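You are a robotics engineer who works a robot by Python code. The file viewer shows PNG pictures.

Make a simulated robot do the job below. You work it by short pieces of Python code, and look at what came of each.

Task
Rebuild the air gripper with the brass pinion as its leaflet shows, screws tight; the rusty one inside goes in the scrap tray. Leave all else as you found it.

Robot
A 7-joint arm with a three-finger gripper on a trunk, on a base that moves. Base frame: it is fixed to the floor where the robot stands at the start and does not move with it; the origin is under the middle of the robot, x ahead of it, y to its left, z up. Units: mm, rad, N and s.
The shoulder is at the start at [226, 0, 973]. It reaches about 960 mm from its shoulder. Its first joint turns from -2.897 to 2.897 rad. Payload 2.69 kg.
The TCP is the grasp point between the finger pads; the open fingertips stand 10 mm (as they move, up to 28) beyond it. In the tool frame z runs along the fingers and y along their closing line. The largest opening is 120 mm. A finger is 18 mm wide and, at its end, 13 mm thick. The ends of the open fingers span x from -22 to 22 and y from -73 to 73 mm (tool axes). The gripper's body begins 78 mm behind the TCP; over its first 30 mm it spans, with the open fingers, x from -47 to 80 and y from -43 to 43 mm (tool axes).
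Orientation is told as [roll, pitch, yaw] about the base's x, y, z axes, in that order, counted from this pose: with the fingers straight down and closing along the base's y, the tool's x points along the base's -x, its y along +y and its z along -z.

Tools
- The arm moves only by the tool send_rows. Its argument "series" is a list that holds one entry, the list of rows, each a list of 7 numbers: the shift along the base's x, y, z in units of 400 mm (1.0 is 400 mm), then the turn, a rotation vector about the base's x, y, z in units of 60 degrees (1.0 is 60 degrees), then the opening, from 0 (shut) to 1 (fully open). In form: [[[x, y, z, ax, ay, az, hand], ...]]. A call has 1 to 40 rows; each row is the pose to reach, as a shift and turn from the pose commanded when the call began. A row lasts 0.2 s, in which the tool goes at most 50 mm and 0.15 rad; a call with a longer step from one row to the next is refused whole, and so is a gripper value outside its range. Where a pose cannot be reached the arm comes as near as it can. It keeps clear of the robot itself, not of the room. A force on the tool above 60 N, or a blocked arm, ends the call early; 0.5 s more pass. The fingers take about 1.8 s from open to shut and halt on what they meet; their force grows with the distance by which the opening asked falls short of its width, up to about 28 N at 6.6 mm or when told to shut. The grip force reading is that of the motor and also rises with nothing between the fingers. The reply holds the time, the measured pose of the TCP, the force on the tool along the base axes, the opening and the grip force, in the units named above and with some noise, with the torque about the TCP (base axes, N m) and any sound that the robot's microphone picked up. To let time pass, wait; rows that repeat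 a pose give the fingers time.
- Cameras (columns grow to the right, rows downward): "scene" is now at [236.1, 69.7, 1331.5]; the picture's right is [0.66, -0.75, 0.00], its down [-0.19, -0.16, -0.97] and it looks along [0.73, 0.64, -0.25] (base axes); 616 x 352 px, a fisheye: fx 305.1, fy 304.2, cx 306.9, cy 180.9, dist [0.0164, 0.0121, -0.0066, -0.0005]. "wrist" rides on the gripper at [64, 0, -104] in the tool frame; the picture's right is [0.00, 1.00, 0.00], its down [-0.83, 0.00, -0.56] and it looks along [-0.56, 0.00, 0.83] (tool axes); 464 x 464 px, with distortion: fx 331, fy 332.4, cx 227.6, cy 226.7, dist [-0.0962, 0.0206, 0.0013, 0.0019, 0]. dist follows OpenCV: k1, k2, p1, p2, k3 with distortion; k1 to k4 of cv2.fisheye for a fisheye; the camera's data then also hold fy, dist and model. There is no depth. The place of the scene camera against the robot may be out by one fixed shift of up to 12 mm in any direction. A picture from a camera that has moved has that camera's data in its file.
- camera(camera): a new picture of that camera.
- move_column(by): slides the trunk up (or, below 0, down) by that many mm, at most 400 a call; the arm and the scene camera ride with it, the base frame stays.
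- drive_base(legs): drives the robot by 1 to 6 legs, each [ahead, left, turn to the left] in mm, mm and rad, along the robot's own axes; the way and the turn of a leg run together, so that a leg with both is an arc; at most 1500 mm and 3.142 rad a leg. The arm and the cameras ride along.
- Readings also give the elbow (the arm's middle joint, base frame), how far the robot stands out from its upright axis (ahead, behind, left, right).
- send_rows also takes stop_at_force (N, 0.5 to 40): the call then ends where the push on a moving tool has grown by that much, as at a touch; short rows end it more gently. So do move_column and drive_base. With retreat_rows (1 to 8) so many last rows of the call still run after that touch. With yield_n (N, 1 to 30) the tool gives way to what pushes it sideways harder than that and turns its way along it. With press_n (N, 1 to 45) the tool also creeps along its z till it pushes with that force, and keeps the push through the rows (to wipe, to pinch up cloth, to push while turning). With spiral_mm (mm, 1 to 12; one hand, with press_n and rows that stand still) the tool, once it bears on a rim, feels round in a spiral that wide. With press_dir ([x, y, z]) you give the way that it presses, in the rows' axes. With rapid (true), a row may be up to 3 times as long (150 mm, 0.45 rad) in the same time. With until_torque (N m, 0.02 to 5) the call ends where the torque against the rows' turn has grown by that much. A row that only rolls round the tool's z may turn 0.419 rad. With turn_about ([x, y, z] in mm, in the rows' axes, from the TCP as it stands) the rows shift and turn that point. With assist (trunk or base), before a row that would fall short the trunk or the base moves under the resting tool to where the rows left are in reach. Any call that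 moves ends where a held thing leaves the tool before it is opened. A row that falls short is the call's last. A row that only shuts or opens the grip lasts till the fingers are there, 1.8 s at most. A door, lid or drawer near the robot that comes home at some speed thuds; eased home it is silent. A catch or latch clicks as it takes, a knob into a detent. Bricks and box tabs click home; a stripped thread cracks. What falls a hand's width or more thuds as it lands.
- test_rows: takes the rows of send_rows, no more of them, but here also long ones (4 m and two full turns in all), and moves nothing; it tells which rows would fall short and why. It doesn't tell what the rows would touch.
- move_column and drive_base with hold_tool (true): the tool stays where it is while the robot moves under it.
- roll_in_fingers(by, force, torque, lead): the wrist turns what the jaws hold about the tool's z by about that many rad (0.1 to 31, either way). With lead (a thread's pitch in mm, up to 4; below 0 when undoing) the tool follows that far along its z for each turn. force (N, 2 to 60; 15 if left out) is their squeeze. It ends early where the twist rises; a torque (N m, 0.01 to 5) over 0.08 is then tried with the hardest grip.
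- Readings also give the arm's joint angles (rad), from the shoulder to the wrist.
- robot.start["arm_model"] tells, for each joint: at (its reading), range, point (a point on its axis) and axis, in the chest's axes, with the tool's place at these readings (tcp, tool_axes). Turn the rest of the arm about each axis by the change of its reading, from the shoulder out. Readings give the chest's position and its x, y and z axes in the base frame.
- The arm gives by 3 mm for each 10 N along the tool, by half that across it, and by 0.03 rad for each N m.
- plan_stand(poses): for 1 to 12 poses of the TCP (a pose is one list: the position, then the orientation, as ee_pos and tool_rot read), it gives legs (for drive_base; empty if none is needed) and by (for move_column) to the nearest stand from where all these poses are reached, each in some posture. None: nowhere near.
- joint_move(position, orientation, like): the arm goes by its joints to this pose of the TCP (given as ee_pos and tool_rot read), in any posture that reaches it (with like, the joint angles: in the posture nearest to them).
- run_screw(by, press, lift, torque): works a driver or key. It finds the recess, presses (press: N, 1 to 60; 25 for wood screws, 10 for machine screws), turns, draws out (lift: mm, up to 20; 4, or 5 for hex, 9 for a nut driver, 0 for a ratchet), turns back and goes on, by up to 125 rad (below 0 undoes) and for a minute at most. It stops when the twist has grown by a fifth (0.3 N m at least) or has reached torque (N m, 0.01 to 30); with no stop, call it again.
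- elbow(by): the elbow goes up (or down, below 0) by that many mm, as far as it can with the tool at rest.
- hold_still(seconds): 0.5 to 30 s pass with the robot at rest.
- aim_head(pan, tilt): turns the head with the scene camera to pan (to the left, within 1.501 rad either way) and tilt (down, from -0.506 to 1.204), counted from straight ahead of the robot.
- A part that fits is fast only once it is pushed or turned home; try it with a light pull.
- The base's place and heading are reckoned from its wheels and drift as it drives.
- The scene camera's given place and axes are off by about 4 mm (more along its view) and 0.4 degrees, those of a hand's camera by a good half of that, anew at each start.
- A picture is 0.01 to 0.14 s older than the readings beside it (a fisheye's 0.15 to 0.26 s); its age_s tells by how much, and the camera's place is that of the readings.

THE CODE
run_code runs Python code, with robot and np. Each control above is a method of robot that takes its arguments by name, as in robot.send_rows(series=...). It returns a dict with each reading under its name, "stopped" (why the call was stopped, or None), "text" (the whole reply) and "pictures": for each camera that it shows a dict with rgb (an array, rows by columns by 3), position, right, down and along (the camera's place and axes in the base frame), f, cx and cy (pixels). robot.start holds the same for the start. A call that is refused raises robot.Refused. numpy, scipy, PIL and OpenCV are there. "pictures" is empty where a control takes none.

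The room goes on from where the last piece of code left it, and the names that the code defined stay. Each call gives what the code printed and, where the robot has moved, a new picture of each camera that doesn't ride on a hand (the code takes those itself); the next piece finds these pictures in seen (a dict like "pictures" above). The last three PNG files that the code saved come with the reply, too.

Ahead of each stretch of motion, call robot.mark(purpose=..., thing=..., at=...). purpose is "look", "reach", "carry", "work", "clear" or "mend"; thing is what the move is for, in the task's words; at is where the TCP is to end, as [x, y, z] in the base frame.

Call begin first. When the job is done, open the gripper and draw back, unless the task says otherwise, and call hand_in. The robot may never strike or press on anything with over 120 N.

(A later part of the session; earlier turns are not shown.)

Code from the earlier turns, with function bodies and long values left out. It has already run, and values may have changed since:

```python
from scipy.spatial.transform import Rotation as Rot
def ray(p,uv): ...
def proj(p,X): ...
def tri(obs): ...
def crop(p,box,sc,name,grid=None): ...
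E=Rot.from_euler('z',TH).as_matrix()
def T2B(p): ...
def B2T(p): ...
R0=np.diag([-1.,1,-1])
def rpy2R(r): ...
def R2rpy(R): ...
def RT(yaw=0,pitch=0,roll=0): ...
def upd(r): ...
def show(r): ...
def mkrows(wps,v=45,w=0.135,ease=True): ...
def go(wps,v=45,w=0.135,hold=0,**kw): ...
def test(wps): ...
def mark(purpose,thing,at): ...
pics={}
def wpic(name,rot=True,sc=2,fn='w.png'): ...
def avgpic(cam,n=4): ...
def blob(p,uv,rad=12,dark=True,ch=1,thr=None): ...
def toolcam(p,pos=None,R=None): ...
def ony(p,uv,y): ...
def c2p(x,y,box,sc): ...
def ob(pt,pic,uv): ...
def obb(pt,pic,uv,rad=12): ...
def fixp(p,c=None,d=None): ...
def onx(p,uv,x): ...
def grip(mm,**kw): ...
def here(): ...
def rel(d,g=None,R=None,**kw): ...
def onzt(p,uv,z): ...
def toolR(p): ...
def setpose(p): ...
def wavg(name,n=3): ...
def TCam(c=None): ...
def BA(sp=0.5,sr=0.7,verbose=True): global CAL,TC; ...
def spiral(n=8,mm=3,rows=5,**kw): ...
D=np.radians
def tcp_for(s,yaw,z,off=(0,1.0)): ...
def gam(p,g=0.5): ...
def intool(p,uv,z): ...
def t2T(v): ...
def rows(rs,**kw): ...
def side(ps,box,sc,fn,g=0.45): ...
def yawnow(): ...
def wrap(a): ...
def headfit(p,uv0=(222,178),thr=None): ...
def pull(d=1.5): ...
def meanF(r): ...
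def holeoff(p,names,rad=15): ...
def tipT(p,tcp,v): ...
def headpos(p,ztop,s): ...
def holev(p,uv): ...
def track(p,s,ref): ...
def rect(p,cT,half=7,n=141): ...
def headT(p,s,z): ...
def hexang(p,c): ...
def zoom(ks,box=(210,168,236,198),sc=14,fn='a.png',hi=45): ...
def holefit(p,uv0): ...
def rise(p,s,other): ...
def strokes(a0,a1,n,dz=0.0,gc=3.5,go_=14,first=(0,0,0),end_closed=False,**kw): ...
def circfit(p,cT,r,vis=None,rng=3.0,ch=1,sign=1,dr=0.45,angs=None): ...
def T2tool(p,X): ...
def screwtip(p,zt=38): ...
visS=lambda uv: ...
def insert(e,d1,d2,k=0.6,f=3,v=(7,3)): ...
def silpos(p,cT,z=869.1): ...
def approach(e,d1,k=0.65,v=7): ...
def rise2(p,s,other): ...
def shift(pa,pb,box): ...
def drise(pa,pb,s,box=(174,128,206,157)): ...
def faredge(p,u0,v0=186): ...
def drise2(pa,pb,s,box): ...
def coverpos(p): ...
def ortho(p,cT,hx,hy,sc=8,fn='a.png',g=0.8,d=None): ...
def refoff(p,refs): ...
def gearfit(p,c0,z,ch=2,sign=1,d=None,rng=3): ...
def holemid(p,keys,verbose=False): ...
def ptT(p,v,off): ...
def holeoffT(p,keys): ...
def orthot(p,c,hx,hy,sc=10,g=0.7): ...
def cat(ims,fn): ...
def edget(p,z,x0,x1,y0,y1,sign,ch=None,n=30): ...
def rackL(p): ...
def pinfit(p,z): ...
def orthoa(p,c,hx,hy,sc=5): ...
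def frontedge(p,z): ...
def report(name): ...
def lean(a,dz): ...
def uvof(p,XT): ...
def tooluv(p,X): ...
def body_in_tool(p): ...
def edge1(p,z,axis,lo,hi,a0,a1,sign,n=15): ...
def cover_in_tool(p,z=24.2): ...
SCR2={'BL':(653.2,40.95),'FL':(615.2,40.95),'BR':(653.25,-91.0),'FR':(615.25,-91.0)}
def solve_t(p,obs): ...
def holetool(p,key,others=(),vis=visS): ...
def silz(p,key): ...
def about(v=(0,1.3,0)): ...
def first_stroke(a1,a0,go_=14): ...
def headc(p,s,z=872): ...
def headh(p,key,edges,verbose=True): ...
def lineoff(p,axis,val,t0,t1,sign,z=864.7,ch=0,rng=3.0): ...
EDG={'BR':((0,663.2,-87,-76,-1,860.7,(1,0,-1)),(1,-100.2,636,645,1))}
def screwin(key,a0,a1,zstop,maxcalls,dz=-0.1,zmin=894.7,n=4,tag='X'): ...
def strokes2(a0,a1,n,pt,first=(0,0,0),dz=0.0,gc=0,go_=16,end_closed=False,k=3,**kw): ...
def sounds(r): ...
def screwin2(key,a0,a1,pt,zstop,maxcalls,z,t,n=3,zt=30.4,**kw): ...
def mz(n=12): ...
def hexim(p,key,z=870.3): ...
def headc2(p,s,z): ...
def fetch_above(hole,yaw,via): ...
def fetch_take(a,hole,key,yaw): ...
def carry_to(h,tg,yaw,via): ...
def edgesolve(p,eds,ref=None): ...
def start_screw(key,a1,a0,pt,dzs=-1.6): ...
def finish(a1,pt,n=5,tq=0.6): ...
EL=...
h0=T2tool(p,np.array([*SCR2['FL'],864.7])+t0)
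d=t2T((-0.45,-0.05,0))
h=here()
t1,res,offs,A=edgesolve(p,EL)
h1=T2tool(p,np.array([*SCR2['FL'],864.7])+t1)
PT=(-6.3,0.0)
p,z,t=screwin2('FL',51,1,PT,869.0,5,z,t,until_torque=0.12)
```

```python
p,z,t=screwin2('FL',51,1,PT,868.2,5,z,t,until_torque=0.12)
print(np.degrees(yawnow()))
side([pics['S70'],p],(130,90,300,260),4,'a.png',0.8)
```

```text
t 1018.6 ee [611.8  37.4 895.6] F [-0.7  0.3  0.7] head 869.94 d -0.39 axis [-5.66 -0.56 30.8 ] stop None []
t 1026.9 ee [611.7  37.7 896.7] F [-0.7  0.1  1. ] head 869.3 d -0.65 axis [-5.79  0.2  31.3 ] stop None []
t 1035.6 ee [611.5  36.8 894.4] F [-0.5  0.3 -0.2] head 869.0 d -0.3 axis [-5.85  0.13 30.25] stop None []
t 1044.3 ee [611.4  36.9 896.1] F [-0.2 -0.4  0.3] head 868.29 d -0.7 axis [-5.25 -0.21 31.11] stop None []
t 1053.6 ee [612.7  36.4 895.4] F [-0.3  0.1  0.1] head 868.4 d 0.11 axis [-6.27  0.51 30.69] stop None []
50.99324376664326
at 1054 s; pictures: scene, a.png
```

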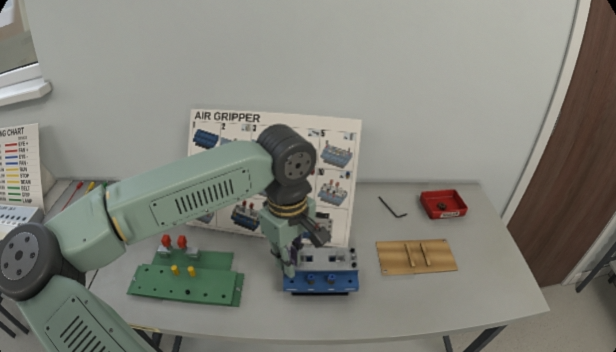

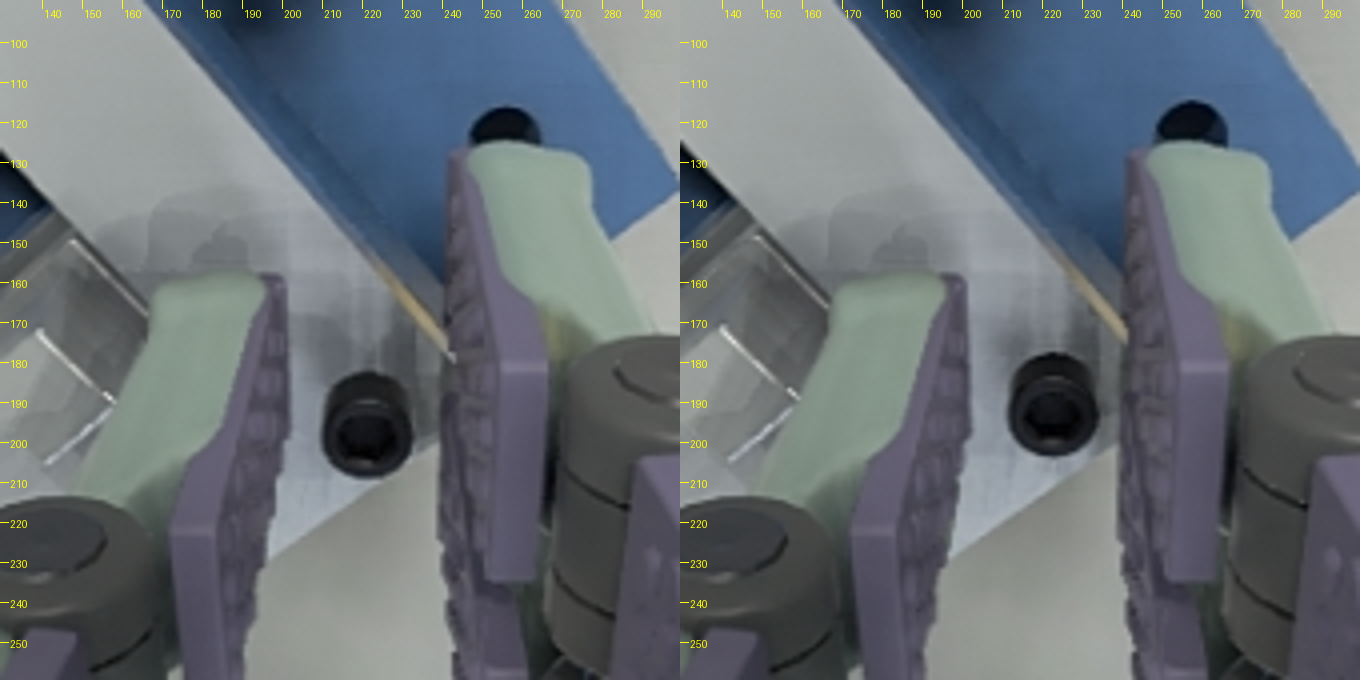

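```python
pa=wavg('S71',6)
r=strokes2(51,1,1,PT,end_closed=True,k=7,until_torque=0.4); show(r)
pb=wavg('S72',6)
ks=[k for k in pics if k.startswith('XFL')]
cat([hexim(pics[k],'FL') for k in (ks[-3],ks[-2],'S71','S72')],'a.png')
```

```text
t 1056.4 T [607.8  40.9 895.8] rpy [-0.004  0.002  0.021] F [-0.4  0.3  0.2] M [-0.03 -0.01  0.07] w 10.1 g 28.2 stop None
   > joints allow a turn about the tool's z of: [0.873, -3.316]
   q [-1.194, 1.689, 1.365, 2.18, 1.353, 1.669, 2.117] elb [ 388.  326. 1088.]
at 1056 s; pictures: scene, a.png
```

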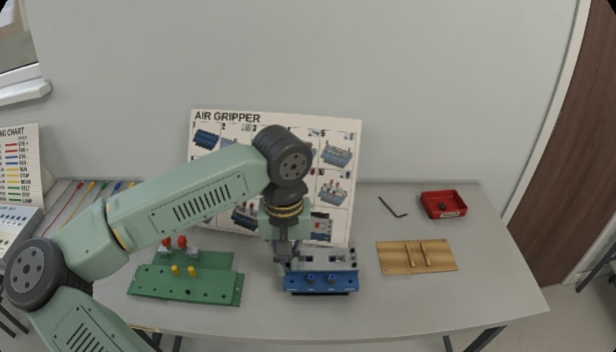

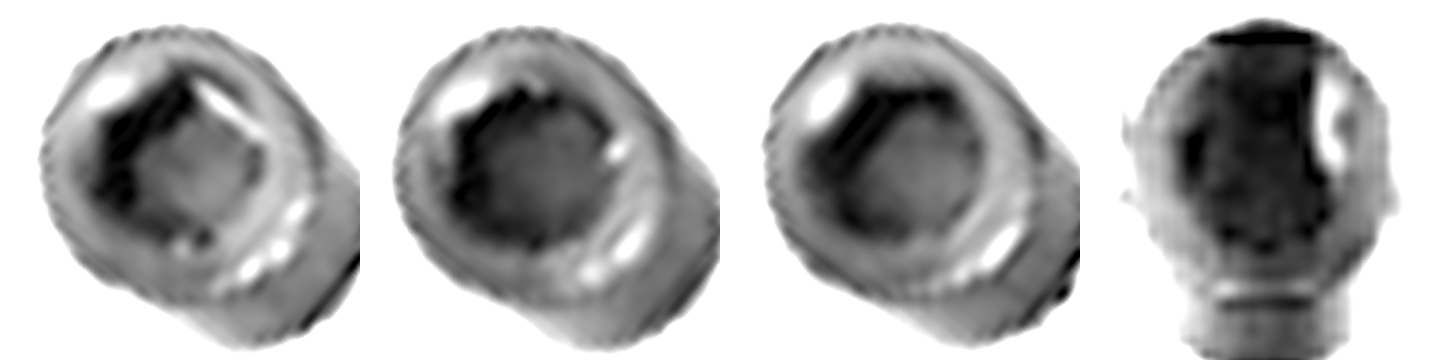

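```python
r=strokes2(51,1,0,PT)
pc=wavg('S73',6); z,t=headh(pc,'FL',EDG['FL'])
cat([hexim(pics[k],'FL') for k in (ks[-2],'S71','S73')],'a.png')
side([pics['S71'],pc],(200,170,245,215),14,'b.png',0.45)
```

```text
off [0.22 0.1 ] head top 868.3 lat 0.37 axis in tool [-6.51 -0.43 30.89]
at 1058 s; pictures: scene, a.png, b.png
```

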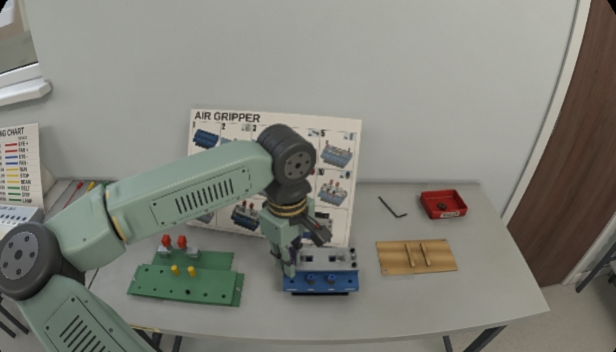

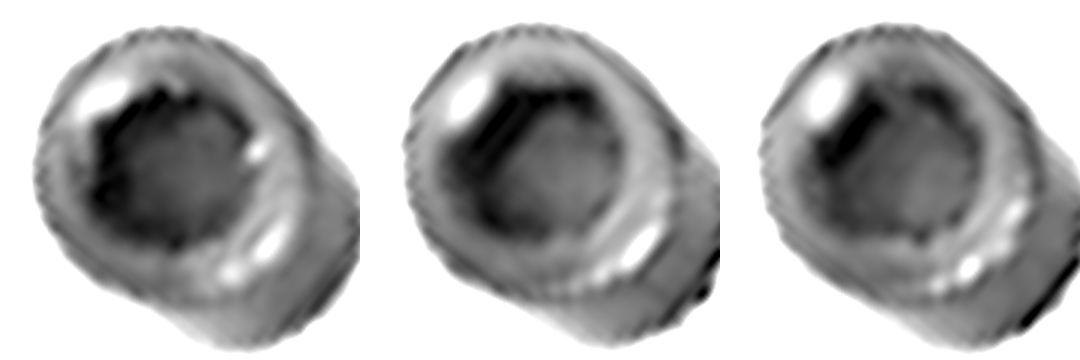

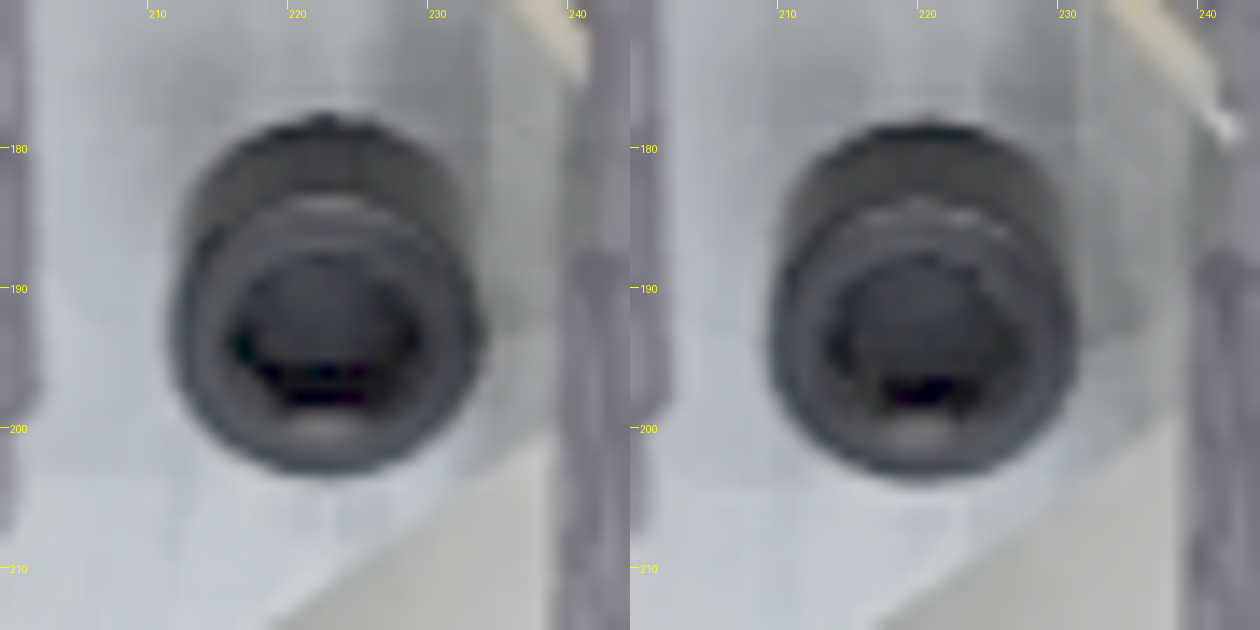

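```python
mark('clear','cover screw',(611,38,935))
h=here()
p,a=fetch_above('hf2',20,[(h+[0,0,22],None,16),(h+[-5,30,42],RT(D(45)),16),((585,150,935),RT(D(30)),16)])
side([pics['Hhf3'],p],(160,100,300,260),4,'a.png',0.6)
```

```text
t 1060.4 T [570.8 251.7 858.7] rpy [-0.005  0.002  0.347] F [-0.3 -0.3  0.7] M [ 0.01  0.01 -0.02] w 15.7 g 0.1 stop None
   > joints allow a turn about the tool's z of: [0.524, -4.887]
   q [-1.655, 1.62, 1.442, 2.068, 1.461, 1.658, 2.381] elb [ 232.  365. 1057.]
head in tool [ 1.37  2.92 42.13] 0.5
at 1060 s; pictures: scene, a.png
```

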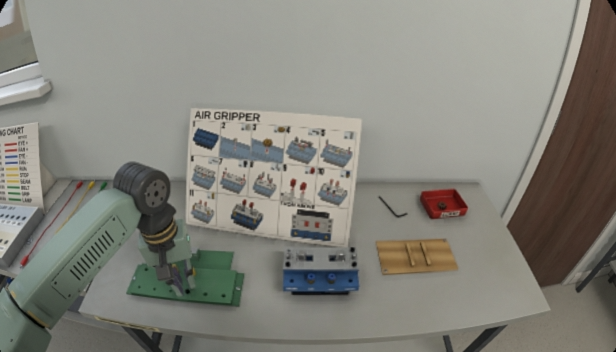

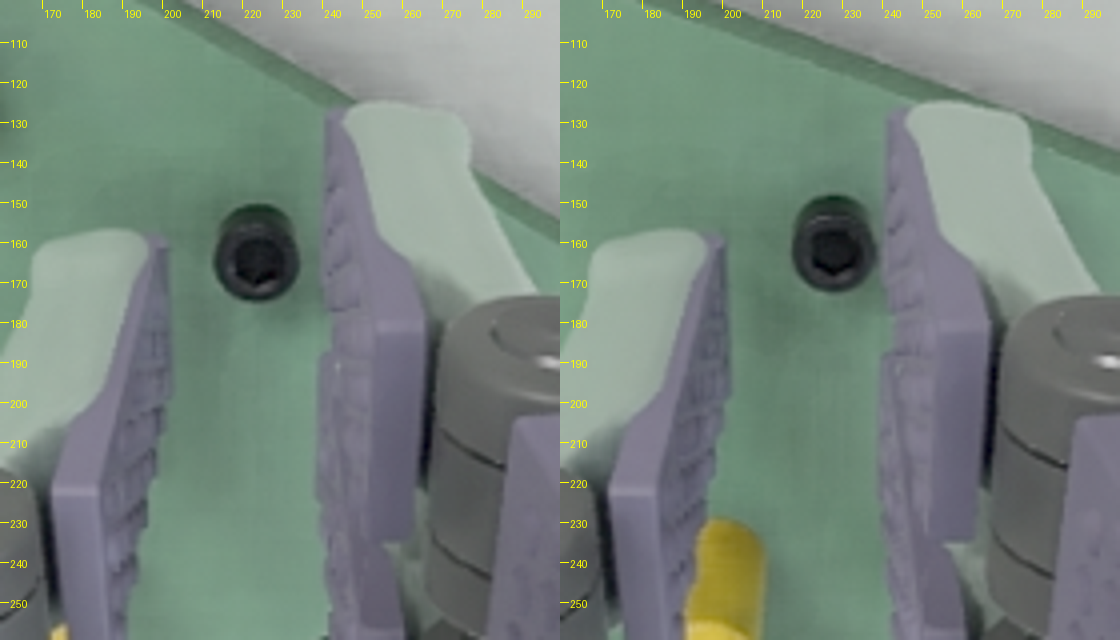

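```python
a=np.array([1.3,3.2,41.8])
h,tg=fetch_take(a,'hf2','BL',-10)
```

```text
t 1061.8 T [568.8 252.1 842.8] rpy [-0.005  0.002  0.347] F [0.3 0.7 0.3] M [-0.   -0.01 -0.01] w 15.7 g 0.1 stop None
   > joints allow a turn about the tool's z of: [0.524, -5.411]
   q [-1.663, 1.6, 1.477, 2.08, 1.494, 1.637, 2.382] elb [ 225.  366. 1049.]
(array([-1.11,  0.66, 25.86]), np.float64(0.401001067448265))
t 1062.5 T [568.7 252.  843.1] rpy [-0.005  0.002  0.347] F [ 0.  -0.6  0.1] M [-0.03  0.03  0.02] w 5.1 g 26.6 stop None
   > mean force: [-0.02, -0.07, 0.67]
   > joints allow a turn about the tool's z of: [0.524, -5.411]
   q [-1.663, 1.6, 1.475, 2.08, 1.494, 1.637, 2.382] elb [ 225.  366. 1049.]
t 1063.6 T [566.6 251.9 854.2] rpy [-0.005  0.     0.347] F [0.1 0.6 0.5] M [-0.02 -0.    0.  ] w 5.1 g 26.1 stop None
   > joints allow a turn about the tool's z of: [0.524, -5.061]
   q [-1.663, 1.616, 1.449, 2.075, 1.468, 1.653, 2.382] elb [ 224.  367. 1056.]
at 1064 s; pictures: scene, a.png
```

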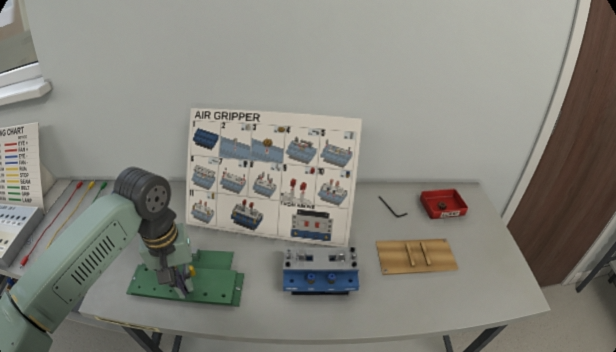

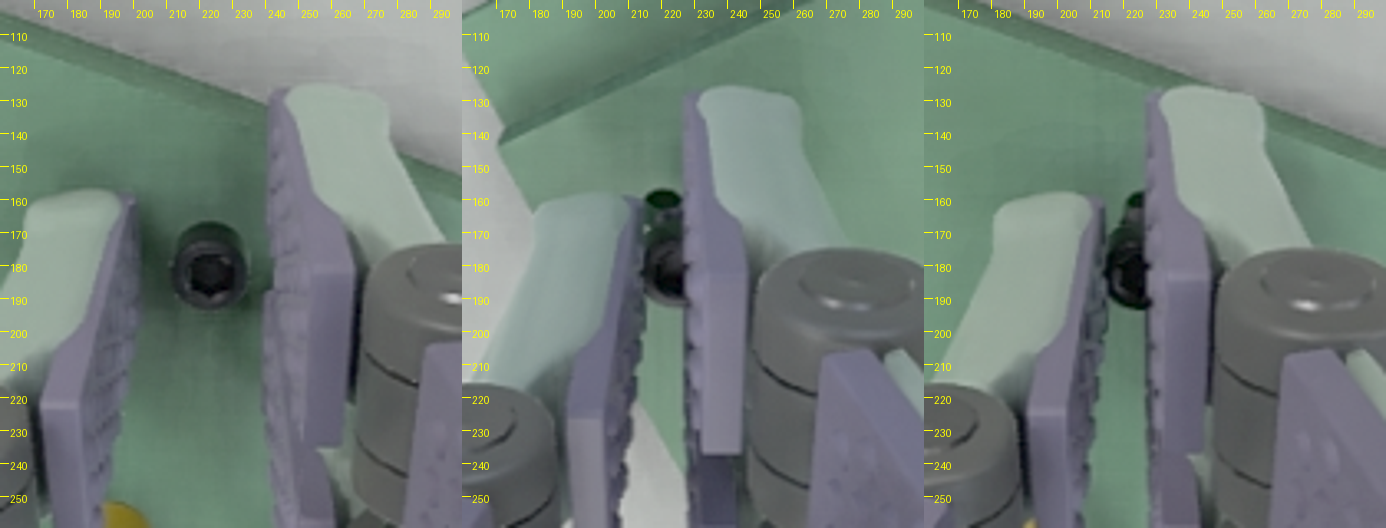

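```python
r=carry_to(h,tg,-10,[((610,140,938),RT(D(5)),None)])
p=wavg('S74',3)
a=holetool(p,'BL',[((615.2,40.95,870.2),4.95,1,1)])
side([p],(90,40,330,280),3.8,'a.png',0.7)
cat([orthot(p,(0,1,38.0),10,8,30,0.6),orthot(p,(0,1,24.5),10,8,30,0.6),orthot(p,(0,1,48.5),10,8,30,0.8)],'b.png')
cat([ortho(p,(630,20,864.7),42,42,11,None,1.0)],'c.png')
```

```text
t 1066.6 T [656.2  40.3 914.9] rpy [ 0.007  0.003 -0.172] F [-0.3  0.5 -0.2] M [-0.01 -0.03  0.  ] w 5.1 g 27.1 stop None
   > joints allow a turn about the tool's z of: [0.524, -5.411]
   q [-1.1, 1.74, 1.368, 2.009, 1.333, 1.682, 2.384] elb [ 417.  308. 1104.]
plain [ 2.59 -0.3  50.16] 0.25 shift [-0.05  0.05  1.6 ] res 0.16 hole in tool [ 3.4  -0.14 48.56]
at 1067 s; pictures: scene, a.png, b.png, c.png
```

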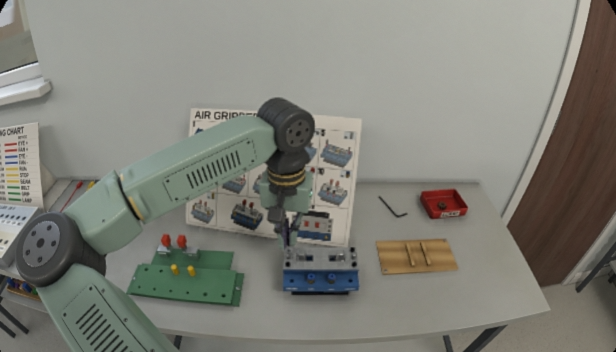

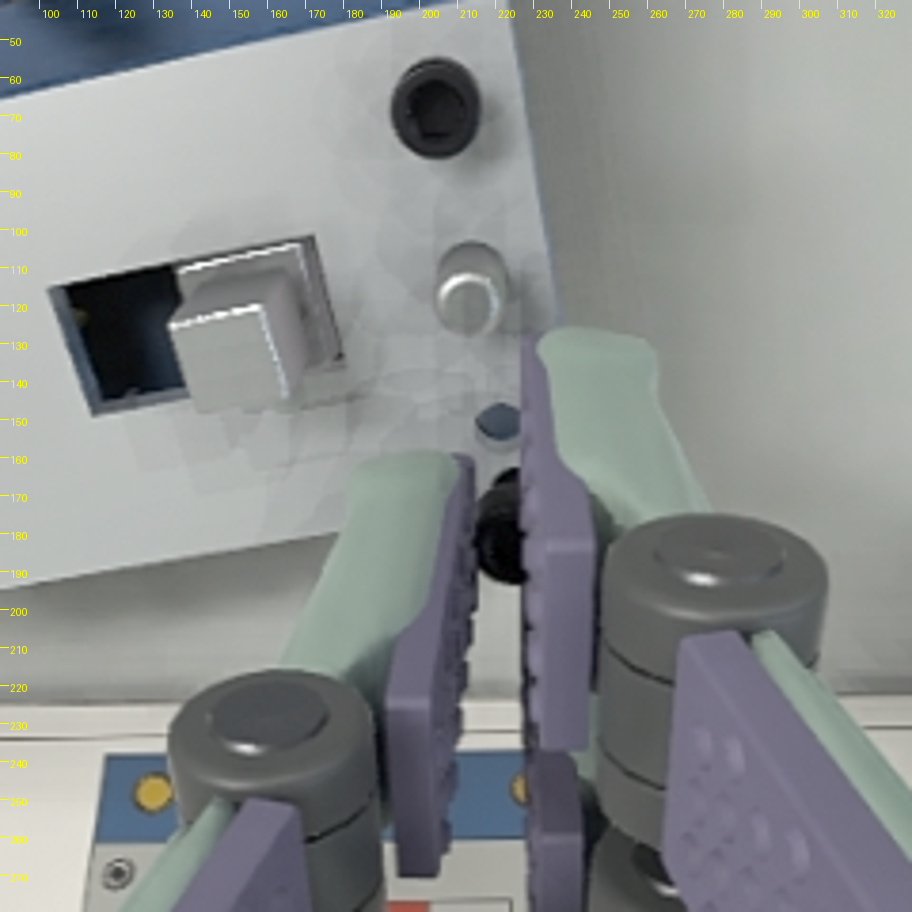

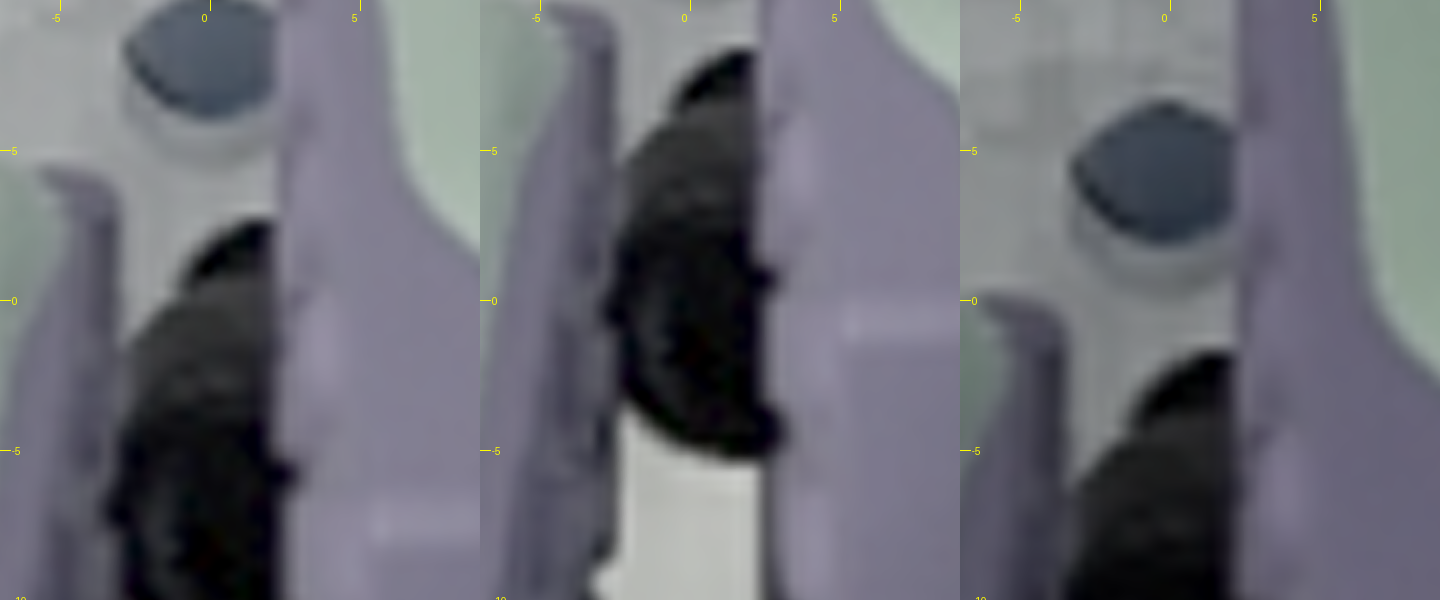

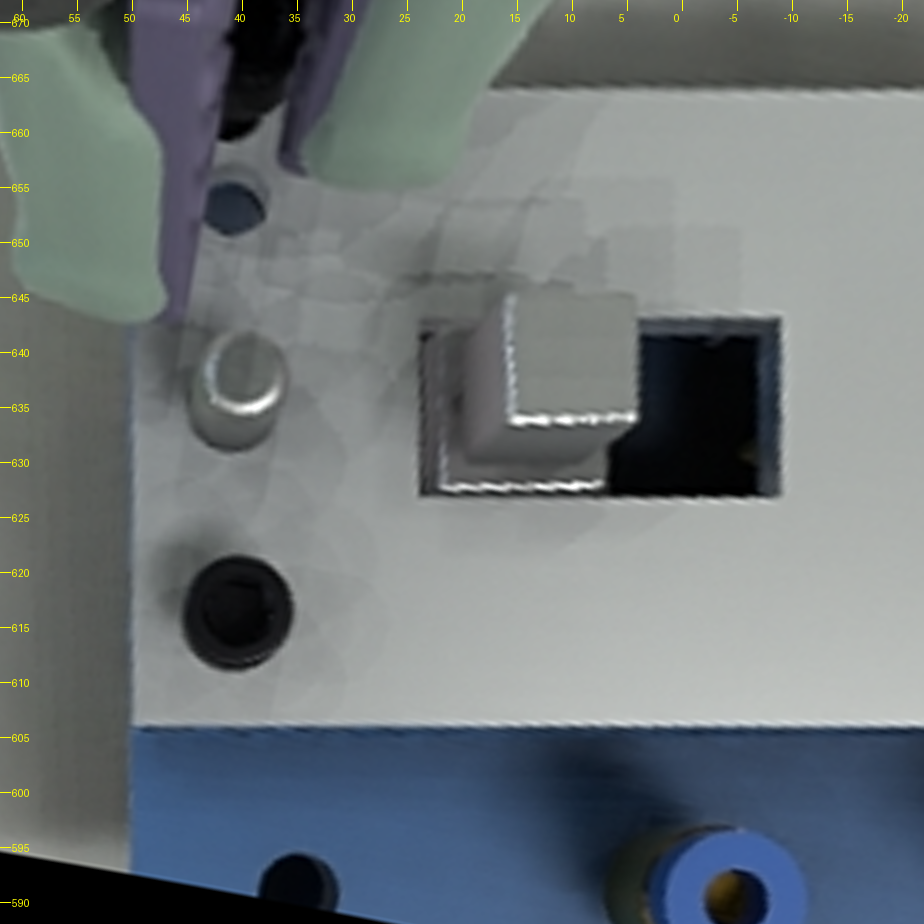

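```python
EB=[(0,605.0,0,45,1,864.7,0,2.5),(0,663.0,-15,10,-1,864.7,0,2.5),(1,-9.0,628,640,-1,864.7,0,1.4),(0,626.1,-7,3,-1,864.7,0,2),(0,642.1,-7,2,1,864.7,0,1.6),(1,50.0,608,635,-1,864.7,0,2)]
t0,res,offs,A=edgesolve(p,EB); h0=T2tool(p,np.array([*SCR2['BL'],864.7])+t0); print(t0.round(2),res.round(2),offs.round(2),h0)
r=go([(here()+t2T((2.4,-1.8,0))*[1,1,0]+[0,0,-4],None,None),(here()+t2T((2.4,-1.8,0))*[1,1,0]+[0,0,-8],None,None)],v=3)
p=wavg('S75',3)
t1,res,offs,A=edgesolve(p,EB); h1=T2tool(p,np.array([*SCR2['BL'],864.7])+t1); print(t1.round(2),res.round(2),offs.round(2),h1,h1-h0)
cat([orthot(pics['S74'],(0,1,38.0),10,8,30,0.6),orthot(p,(0,1,38),10,8,30,0.6),orthot(p,(0,1,h1[2]),10,8,30,0.6)],'b.png')
```

```text
[ 0.91 -0.07 -0.14] [ 0.07  0.01  0.01 -0.21  0.13 -0.01] [ 0.98  0.86  0.    0.68  1.   -0.08] [ 2.43 -0.1  50.3 ]
t 1068.1 T [652.6  38.7 905.4] rpy [ 0.007  0.003 -0.172] F [-0.2 -0.8  0.4] M [-0.03  0.02  0.04] w 5.1 g 26.5 stop None
   > joints allow a turn about the tool's z of: [0.524, -5.411]
   q [-1.107, 1.73, 1.382, 2.028, 1.347, 1.672, 2.375] elb [ 414.  307. 1100.]
[ 0.75 -0.13 -0.41] [ 0.06  0.04  0.03 -0.21  0.11 -0.03] [ 0.78  0.58  0.08  0.44  0.72 -0.16] [-0.61  1.23 41.58] [-3.05  1.33 -8.71]
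at 1068 s; pictures: scene, b.png
```

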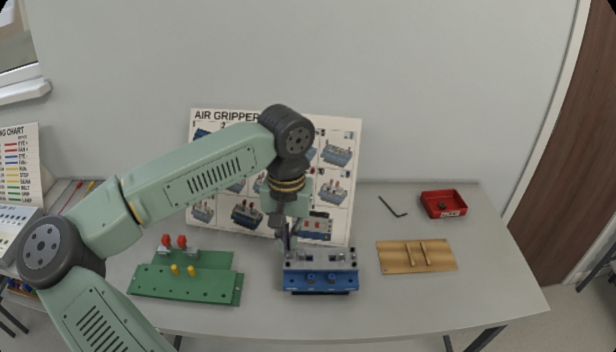

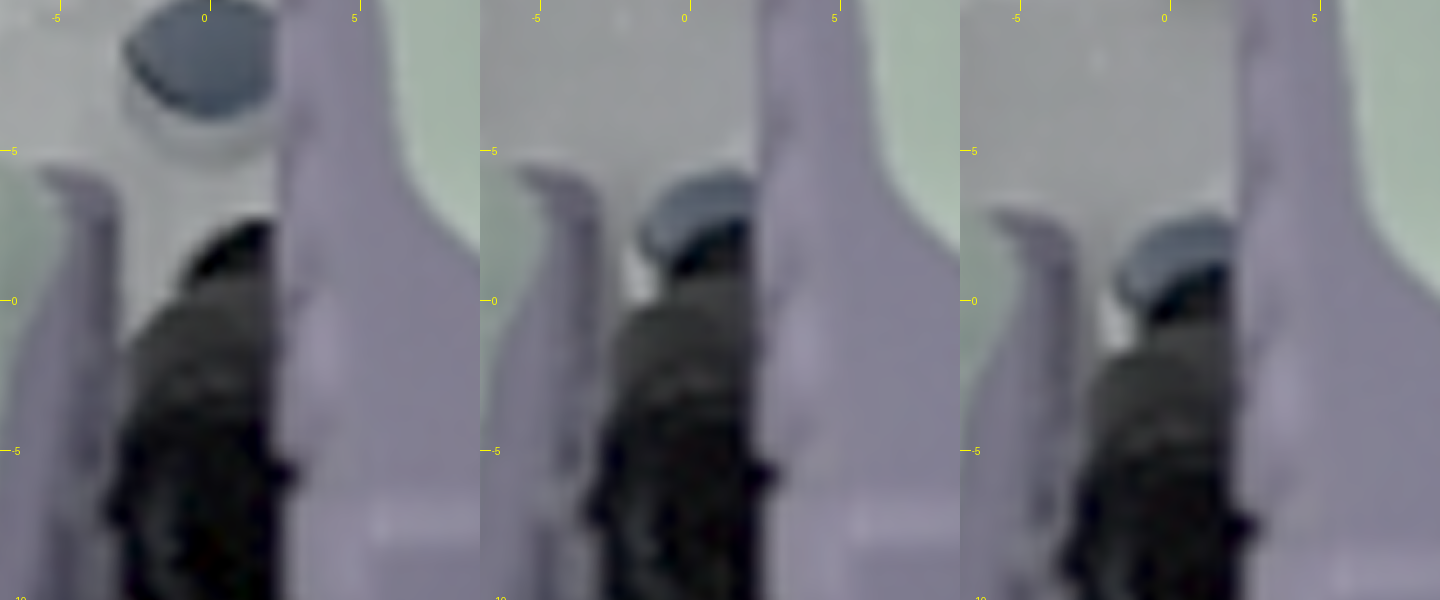

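```python
r=insert((-0.15,-0.75),2.0,6.0,k=0.8,f=3,v=(1.0,1.7))
p=wavg('S76',3)
t1,res,offs,A=edgesolve(p,EB); h1=T2tool(p,np.array([*SCR2['BL'],864.7])+t1); print(h1)
cat([orthot(pics['S75'],(0,1,38.0),10,8,30,0.6),orthot(p,(0,1,38),10,8,30,0.6)],'b.png')
```

```text
t 1070.1 T [651.9  39.3 899.3] rpy [ 0.007  0.001 -0.172] F [0.2 0.3 0. ] M [ 0.03  0.01 -0.02] w 5.1 g 26.0 stop None
   > joints allow a turn about the tool's z of: [0.524, -5.411]
   q [-1.107, 1.723, 1.395, 2.035, 1.361, 1.663, 2.372] elb [ 413.  308. 1096.]
[-0.9   1.9  34.82]
at 1070 s; pictures: scene, b.png
```

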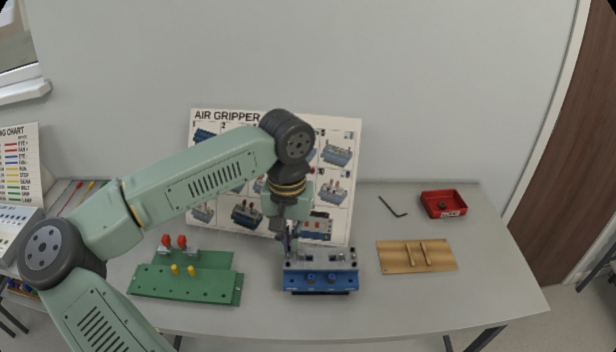

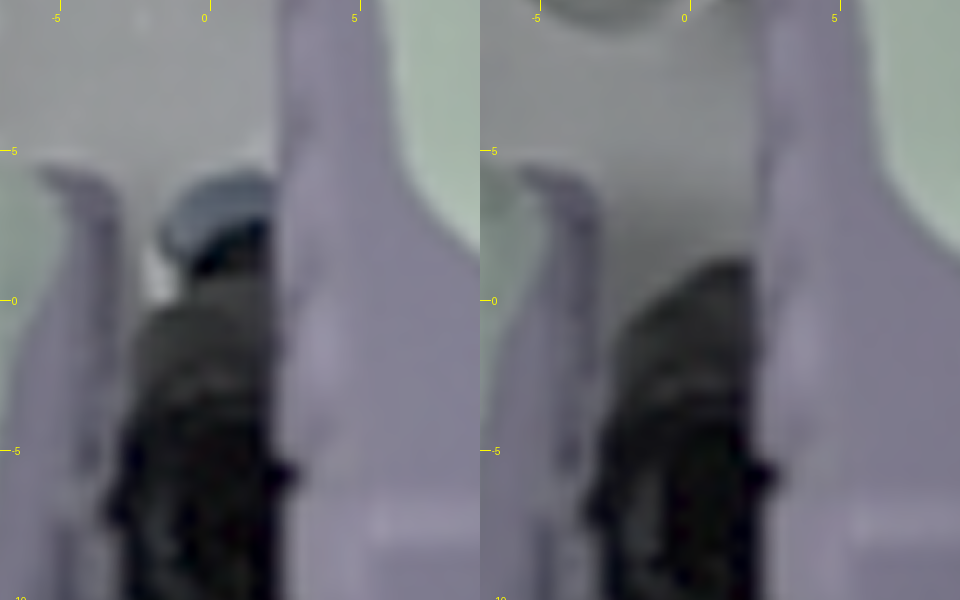

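```python
r=go([(here()+np.array([0,0,-1.0]),None,None)],v=1,stop_at_force=3)
mark('work','cover screw',tcp_for(SCR2['BL'],D(0),894.8,(6.3,0)))
PT=(6.3,0.0)
r=start_screw('BL',-43,1,PT)
EDG['BL']=((0,663.0,37,45,-1,864.7,0,2.5),(1,50.0,608,630,-1,864.7,0,2.5))
p=wavg('S77',3); z,t=headh(p,'BL',EDG['BL'])
side([p],(130,40,300,240),4.6,'a.png',0.7)
print(robot.start['arm_model'] if False else [ (j['range']) for j in robot.start['arm_model']['joints']] if 'joints' in robot.start['arm_model'] else list(robot.start['arm_model'].keys()))
```

```text
t 1071.1 T [652.9  39.1 898. ] rpy [ 0.007  0.001 -0.172] F [ 0.4  2.4 -1.1] M [ 0.04 -0.03 -0.03] w 5.1 g 26.6 stop None
   > joints allow a turn about the tool's z of: [0.524, -5.411]
   q [-1.107, 1.721, 1.398, 2.037, 1.365, 1.662, 2.37] elb [ 413.  306. 1098.]
t 1073.8 T [658.5  40.4 896.3] rpy [0.006 0.006 0.015] F [-1.1  0.7 -0.2] M [0.02 0.02 0.03] w 16.2 g 0.0 stop None
   > joints allow a turn about the tool's z of: [0.698, -5.236]
   q [-1.098, 1.731, 1.415, 2.009, 1.358, 1.651, 2.204] elb [ 416.  309. 1098.]
off [-1.22 -0.1 ] head top 874.79 lat -0.03 axis in tool [ 6.62 -0.29 31.68]
['at', 'range', 'point', 'axis', 'slides', 'tcp', 'tool_axes']
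at 1074 s; pictures: scene, a.png
```

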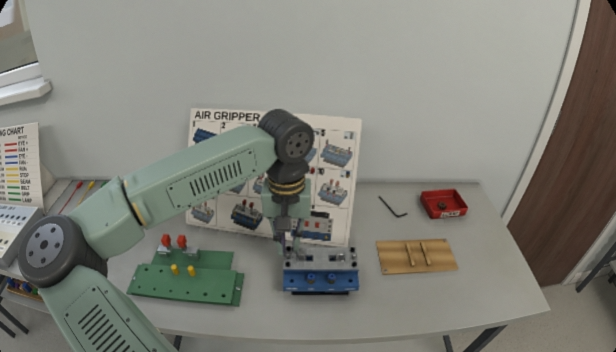

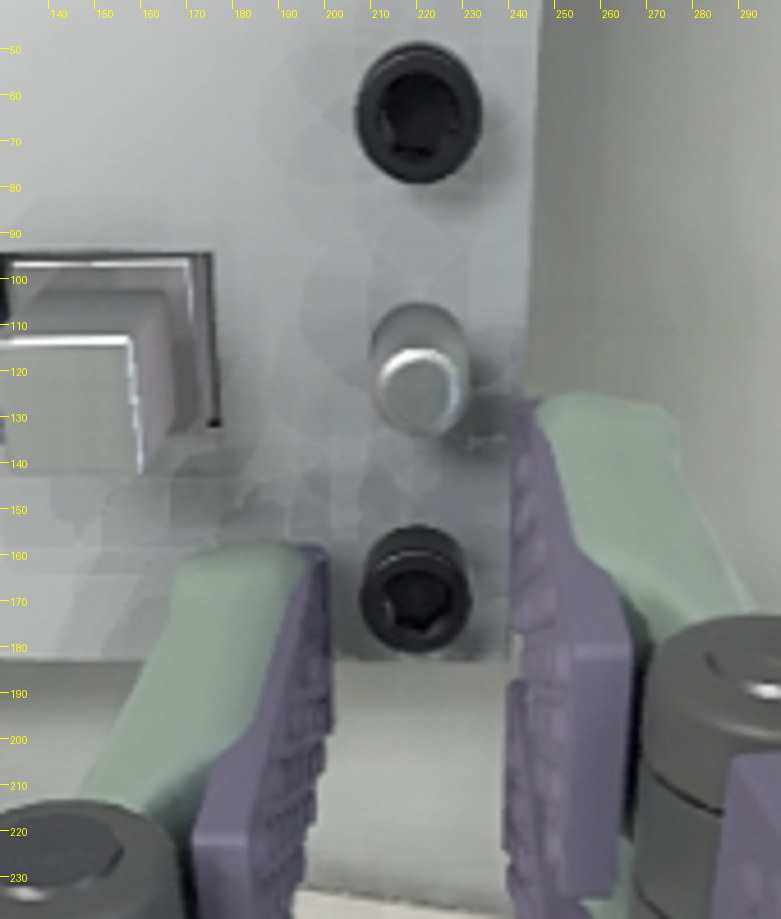

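```python
print(robot.start['arm_model']['range'][6], lineoff(p,0,663.0,33,47,1,864.7,0,2.5), lineoff(p,0,663.0,-5,10,-1,864.7,0,2.5))
EDG['BL']=((0,663.0,-5,10,-1,864.7,0,2.5),(1,50.0,608,630,-1,864.7,0,2.5))
z,t=headh(p,'BL',EDG['BL'])
p,z,t=screwin2('BL',1,-44,PT,869.0,5,z,t,until_torque=0.12)
side([pics['S77'],p],(130,40,300,240),4,'a.png',0.7)
```

```text
[-3.00197, 3.00197] -0.1399999999999979 -0.05999999999999783
off [-0.06 -0.1 ] head top 872.14 lat -0.06 axis in tool [ 5.46 -0.31 31.67]
t 1082.9 ee [659.2  40.8 895. ] F [-0.4 -0.8 -0.4] head 871.33 d -0.81 axis [ 5.1   0.44 30.29] stop None []
t 1091.9 ee [658.9  41.3 893.7] F [0.1 0.1 0.2] head 871.23 d -0.1 axis [ 5.59 -0.06 29.25] stop None []
t 1100.5 ee [660.7  40.4 894.2] F [ 0.5  0.4 -0.2] head 871.14 d -0.09 axis [ 6.49  0.6  29.27] stop None []
t 1109.2 ee [658.4  39.4 894.9] F [ 0.4  0.7 -0.4] head 870.22 d -0.91 axis [ 5.51  1.43 29.74] stop None []
t 1118.2 ee [660.3  42.2 893.9] F [ 0.6 -1.5  0.5] head 870.11 d -0.12 axis [ 6.48 -0.81 29.68] stop None []
at 1118 s; pictures: scene, a.png
```

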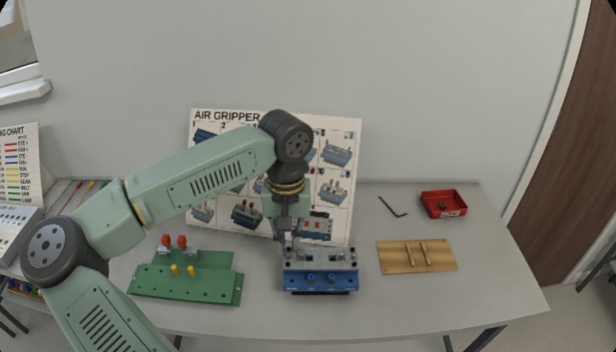

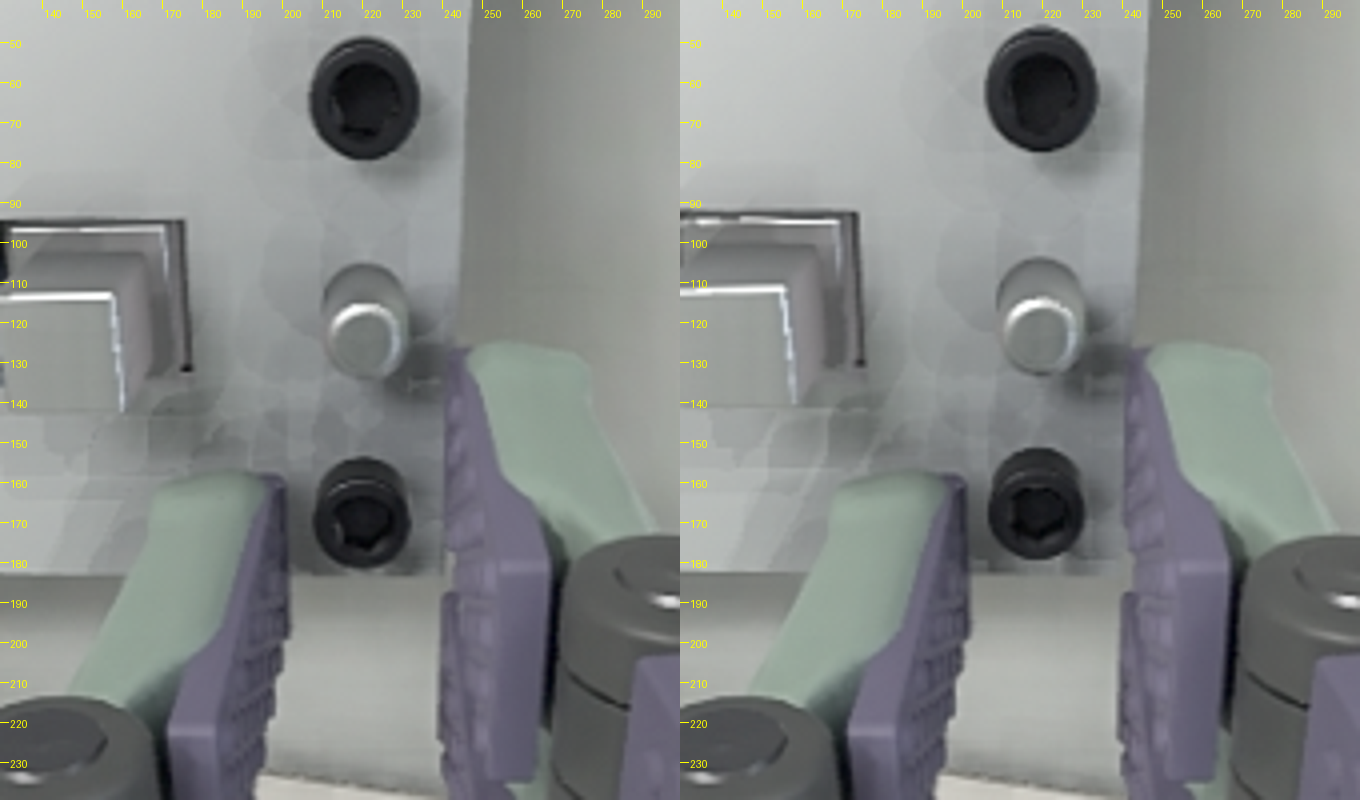

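```python
for k in ('S3','S4','S6'):
    q=pics[k]; print(k,np.degrees(Rot.from_matrix(E.T@q['Rt']@R0).as_euler('xyz')[2]).round(1),q['ee'],end=' '); headh(q,'BL',EDG['BL'])
for k in ('S17','S18'):
    q=pics[k]; print(k,np.degrees(Rot.from_matrix(E.T@q['Rt']@R0).as_euler('xyz')[2]).round(1),q['ee'],end=' '); headh(q,'FL',((0,605.0,8,24,1,864.7,0,2.5),(1,50.0,640,655,-1,864.7,2,2.5)))
p,z,t=screwin2('BL',1,-44,PT,868.5,5,z,t,until_torque=0.11)
print(np.degrees(yawnow()))
side([pics['S3'],p],(130,40,300,240),4,'a.png',0.7)
```

```text
S3 -37.7 [651.66  41.25 894.3 ] off [0.78 0.26] head top 867.49 lat -0.96 axis in tool [-1.33  0.96 29.7 ]
S4 -38.4 [651.52  39.19 894.7 ] off [ 2.1  -0.86] head top 866.7 lat -1.52 axis in tool [-2.31  2.78 29.87]
S6 -38.7 [653.36  39.33 893.2 ] off [-0.14  0.22] head top 869.51 lat 0.04 axis in tool [ 0.79  0.87 28.82]
S17 13.0 [614.72  41.43 914.3 ] off [0.66 0.62] head top 867.74 lat 0.04 axis in tool [-0.19  0.32 49.79]
S18 10.8 [615.43  39.73 896.  ] off [1.1  0.54] head top 868.29 lat -0.16 axis in tool [-1.31  1.64 31.24]
t 1126.4 ee [659.2  40.8 894.8] F [-0.2  0.1 -0.8] head 869.3 d -0.81 axis [ 5.58  0.15 29.88] stop None []
t 1135.0 ee [658.8  42.5 895.6] F [0.1 0.3 1.1] head 869.06 d -0.24 axis [ 5.84 -0.57 30.93] stop None []
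t 1143.8 ee [659.2  41.3 893.6] F [-0.4 -0.2 -0.1] head 868.41 d -0.64 axis [ 5.57  0.26 30.1 ] stop None []
0.7448451336700683
at 1144 s; pictures: scene, a.png
```

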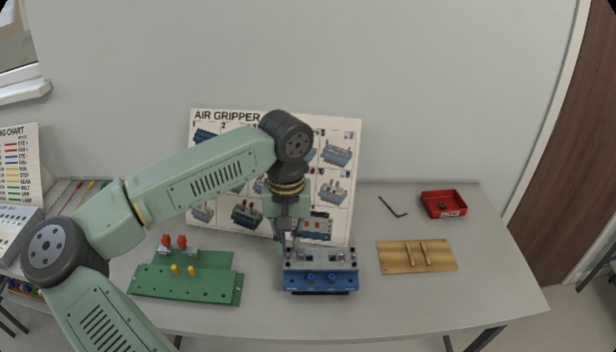

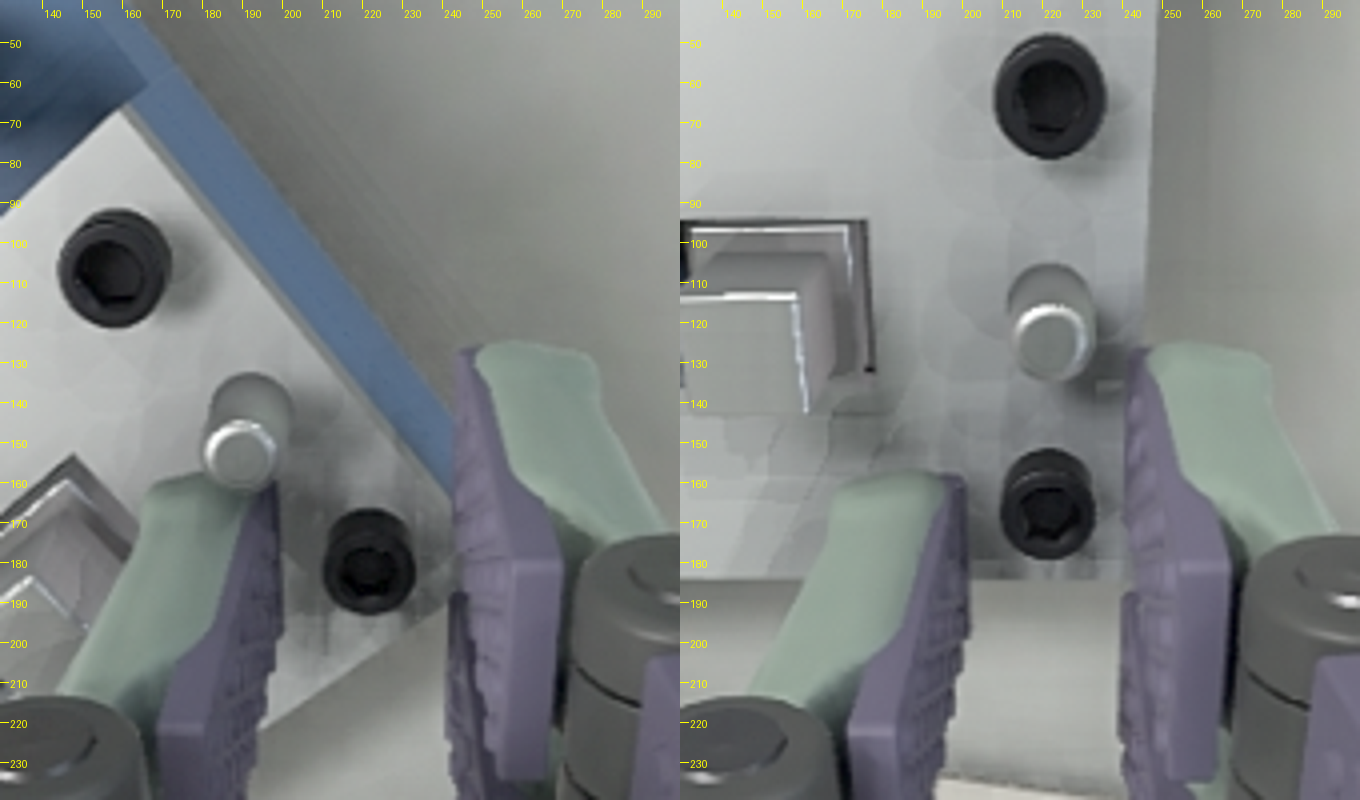

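```python
for i in range(5):
    r=strokes2(1,-44,1,PT,end_closed=True,k=5,until_torque=0.1)
    M=np.array(r['moment'])@E
    print(r['time_s'],'yaw',np.degrees(yawnow()).round(1),'w',r['gripper_width'],'M',M.round(2),'F',(np.array(r['force'])@E).round(1),r['stopped'])
    if r['stopped'] or (M[2]>0.06 and r['gripper_width']>9.6): break
p=wavg('S78',3)
side([p],(130,40,300,240),4,'a.png',0.7)
```

```text
1145.5 yaw -44.0 w 9.5 M [0.02 0.   0.03] F [-1.4 -0.7 -0.6] None
1149.0 yaw -44.4 w 10.3 M [-0.07  0.04  0.01] F [-2.  -2.3  0.7] None
1152.5 yaw -44.0 w 8.7 M [-0.08 -0.01 -0.01] F [ 0.8 -4.4  0.1] None
1156.5 yaw -44.1 w 8.7 M [-0.07  0.07  0.08] F [-1.4 -3.4  0.3] None
1160.6 yaw -43.4 w 9.7 M [-0.02 -0.    0.05] F [-1.   0.1 -2.6] None
at 1161 s; pictures: scene, a.png
```

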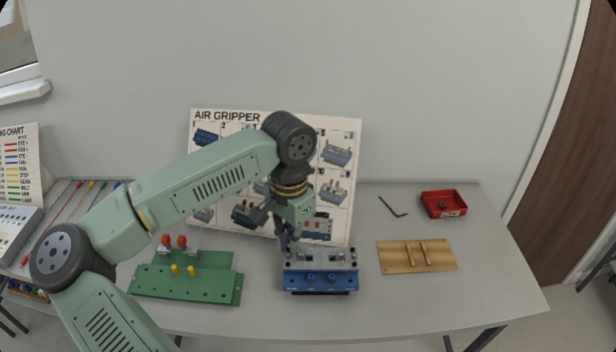

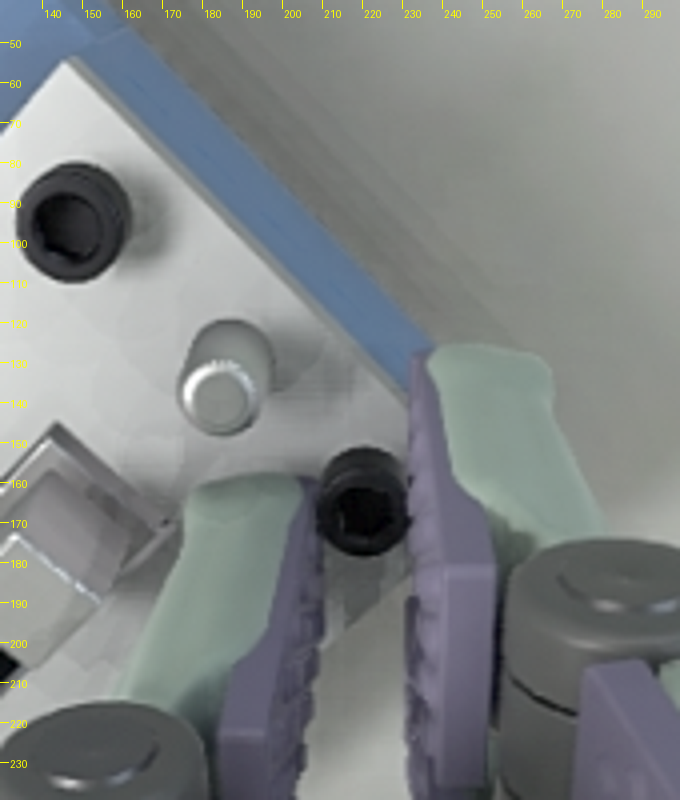

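```python
r=strokes2(1,-44,0,PT)
pa=wavg('S79',6); z,t=headh(pa,'BL',EDG['BL'])
e=np.array([t[0]-5.8,t[1]-0.0,0]); f=t2T(e*0.55) if np.linalg.norm(e)>0.9 else np.zeros(3); f[2]=0
r=strokes2(1,-44,1,PT,first=tuple(f),end_closed=True,k=6,until_torque=0.1); show(r)
pb=wavg('S80',6)
cat([hexim(pics[k],'BL') for k in ('S78','S79','S80')],'a.png')
side([pics['S78'],pa,pb],(195,140,245,190),9,'b.png',0.45)
```

```text
off [0.78 0.1 ] head top 868.16 lat -0.14 axis in tool [ 5.54 -0.05 30.72]
t 1164.5 T [658.   36.5 893.9] rpy [ 0.004  0.002 -0.766] F [-1.7 -2.1 -0.6] M [-0.02 -0.    0.  ] w 9.5 g 27.9 stop None
   > joints allow a turn about the tool's z of: [0.0, -6.109]
   q [-1.084, 1.67, 1.382, 2.021, 1.401, 1.702, 2.957] elb [ 424.  303. 1079.]
at 1164 s; pictures: scene, a.png, b.png
```

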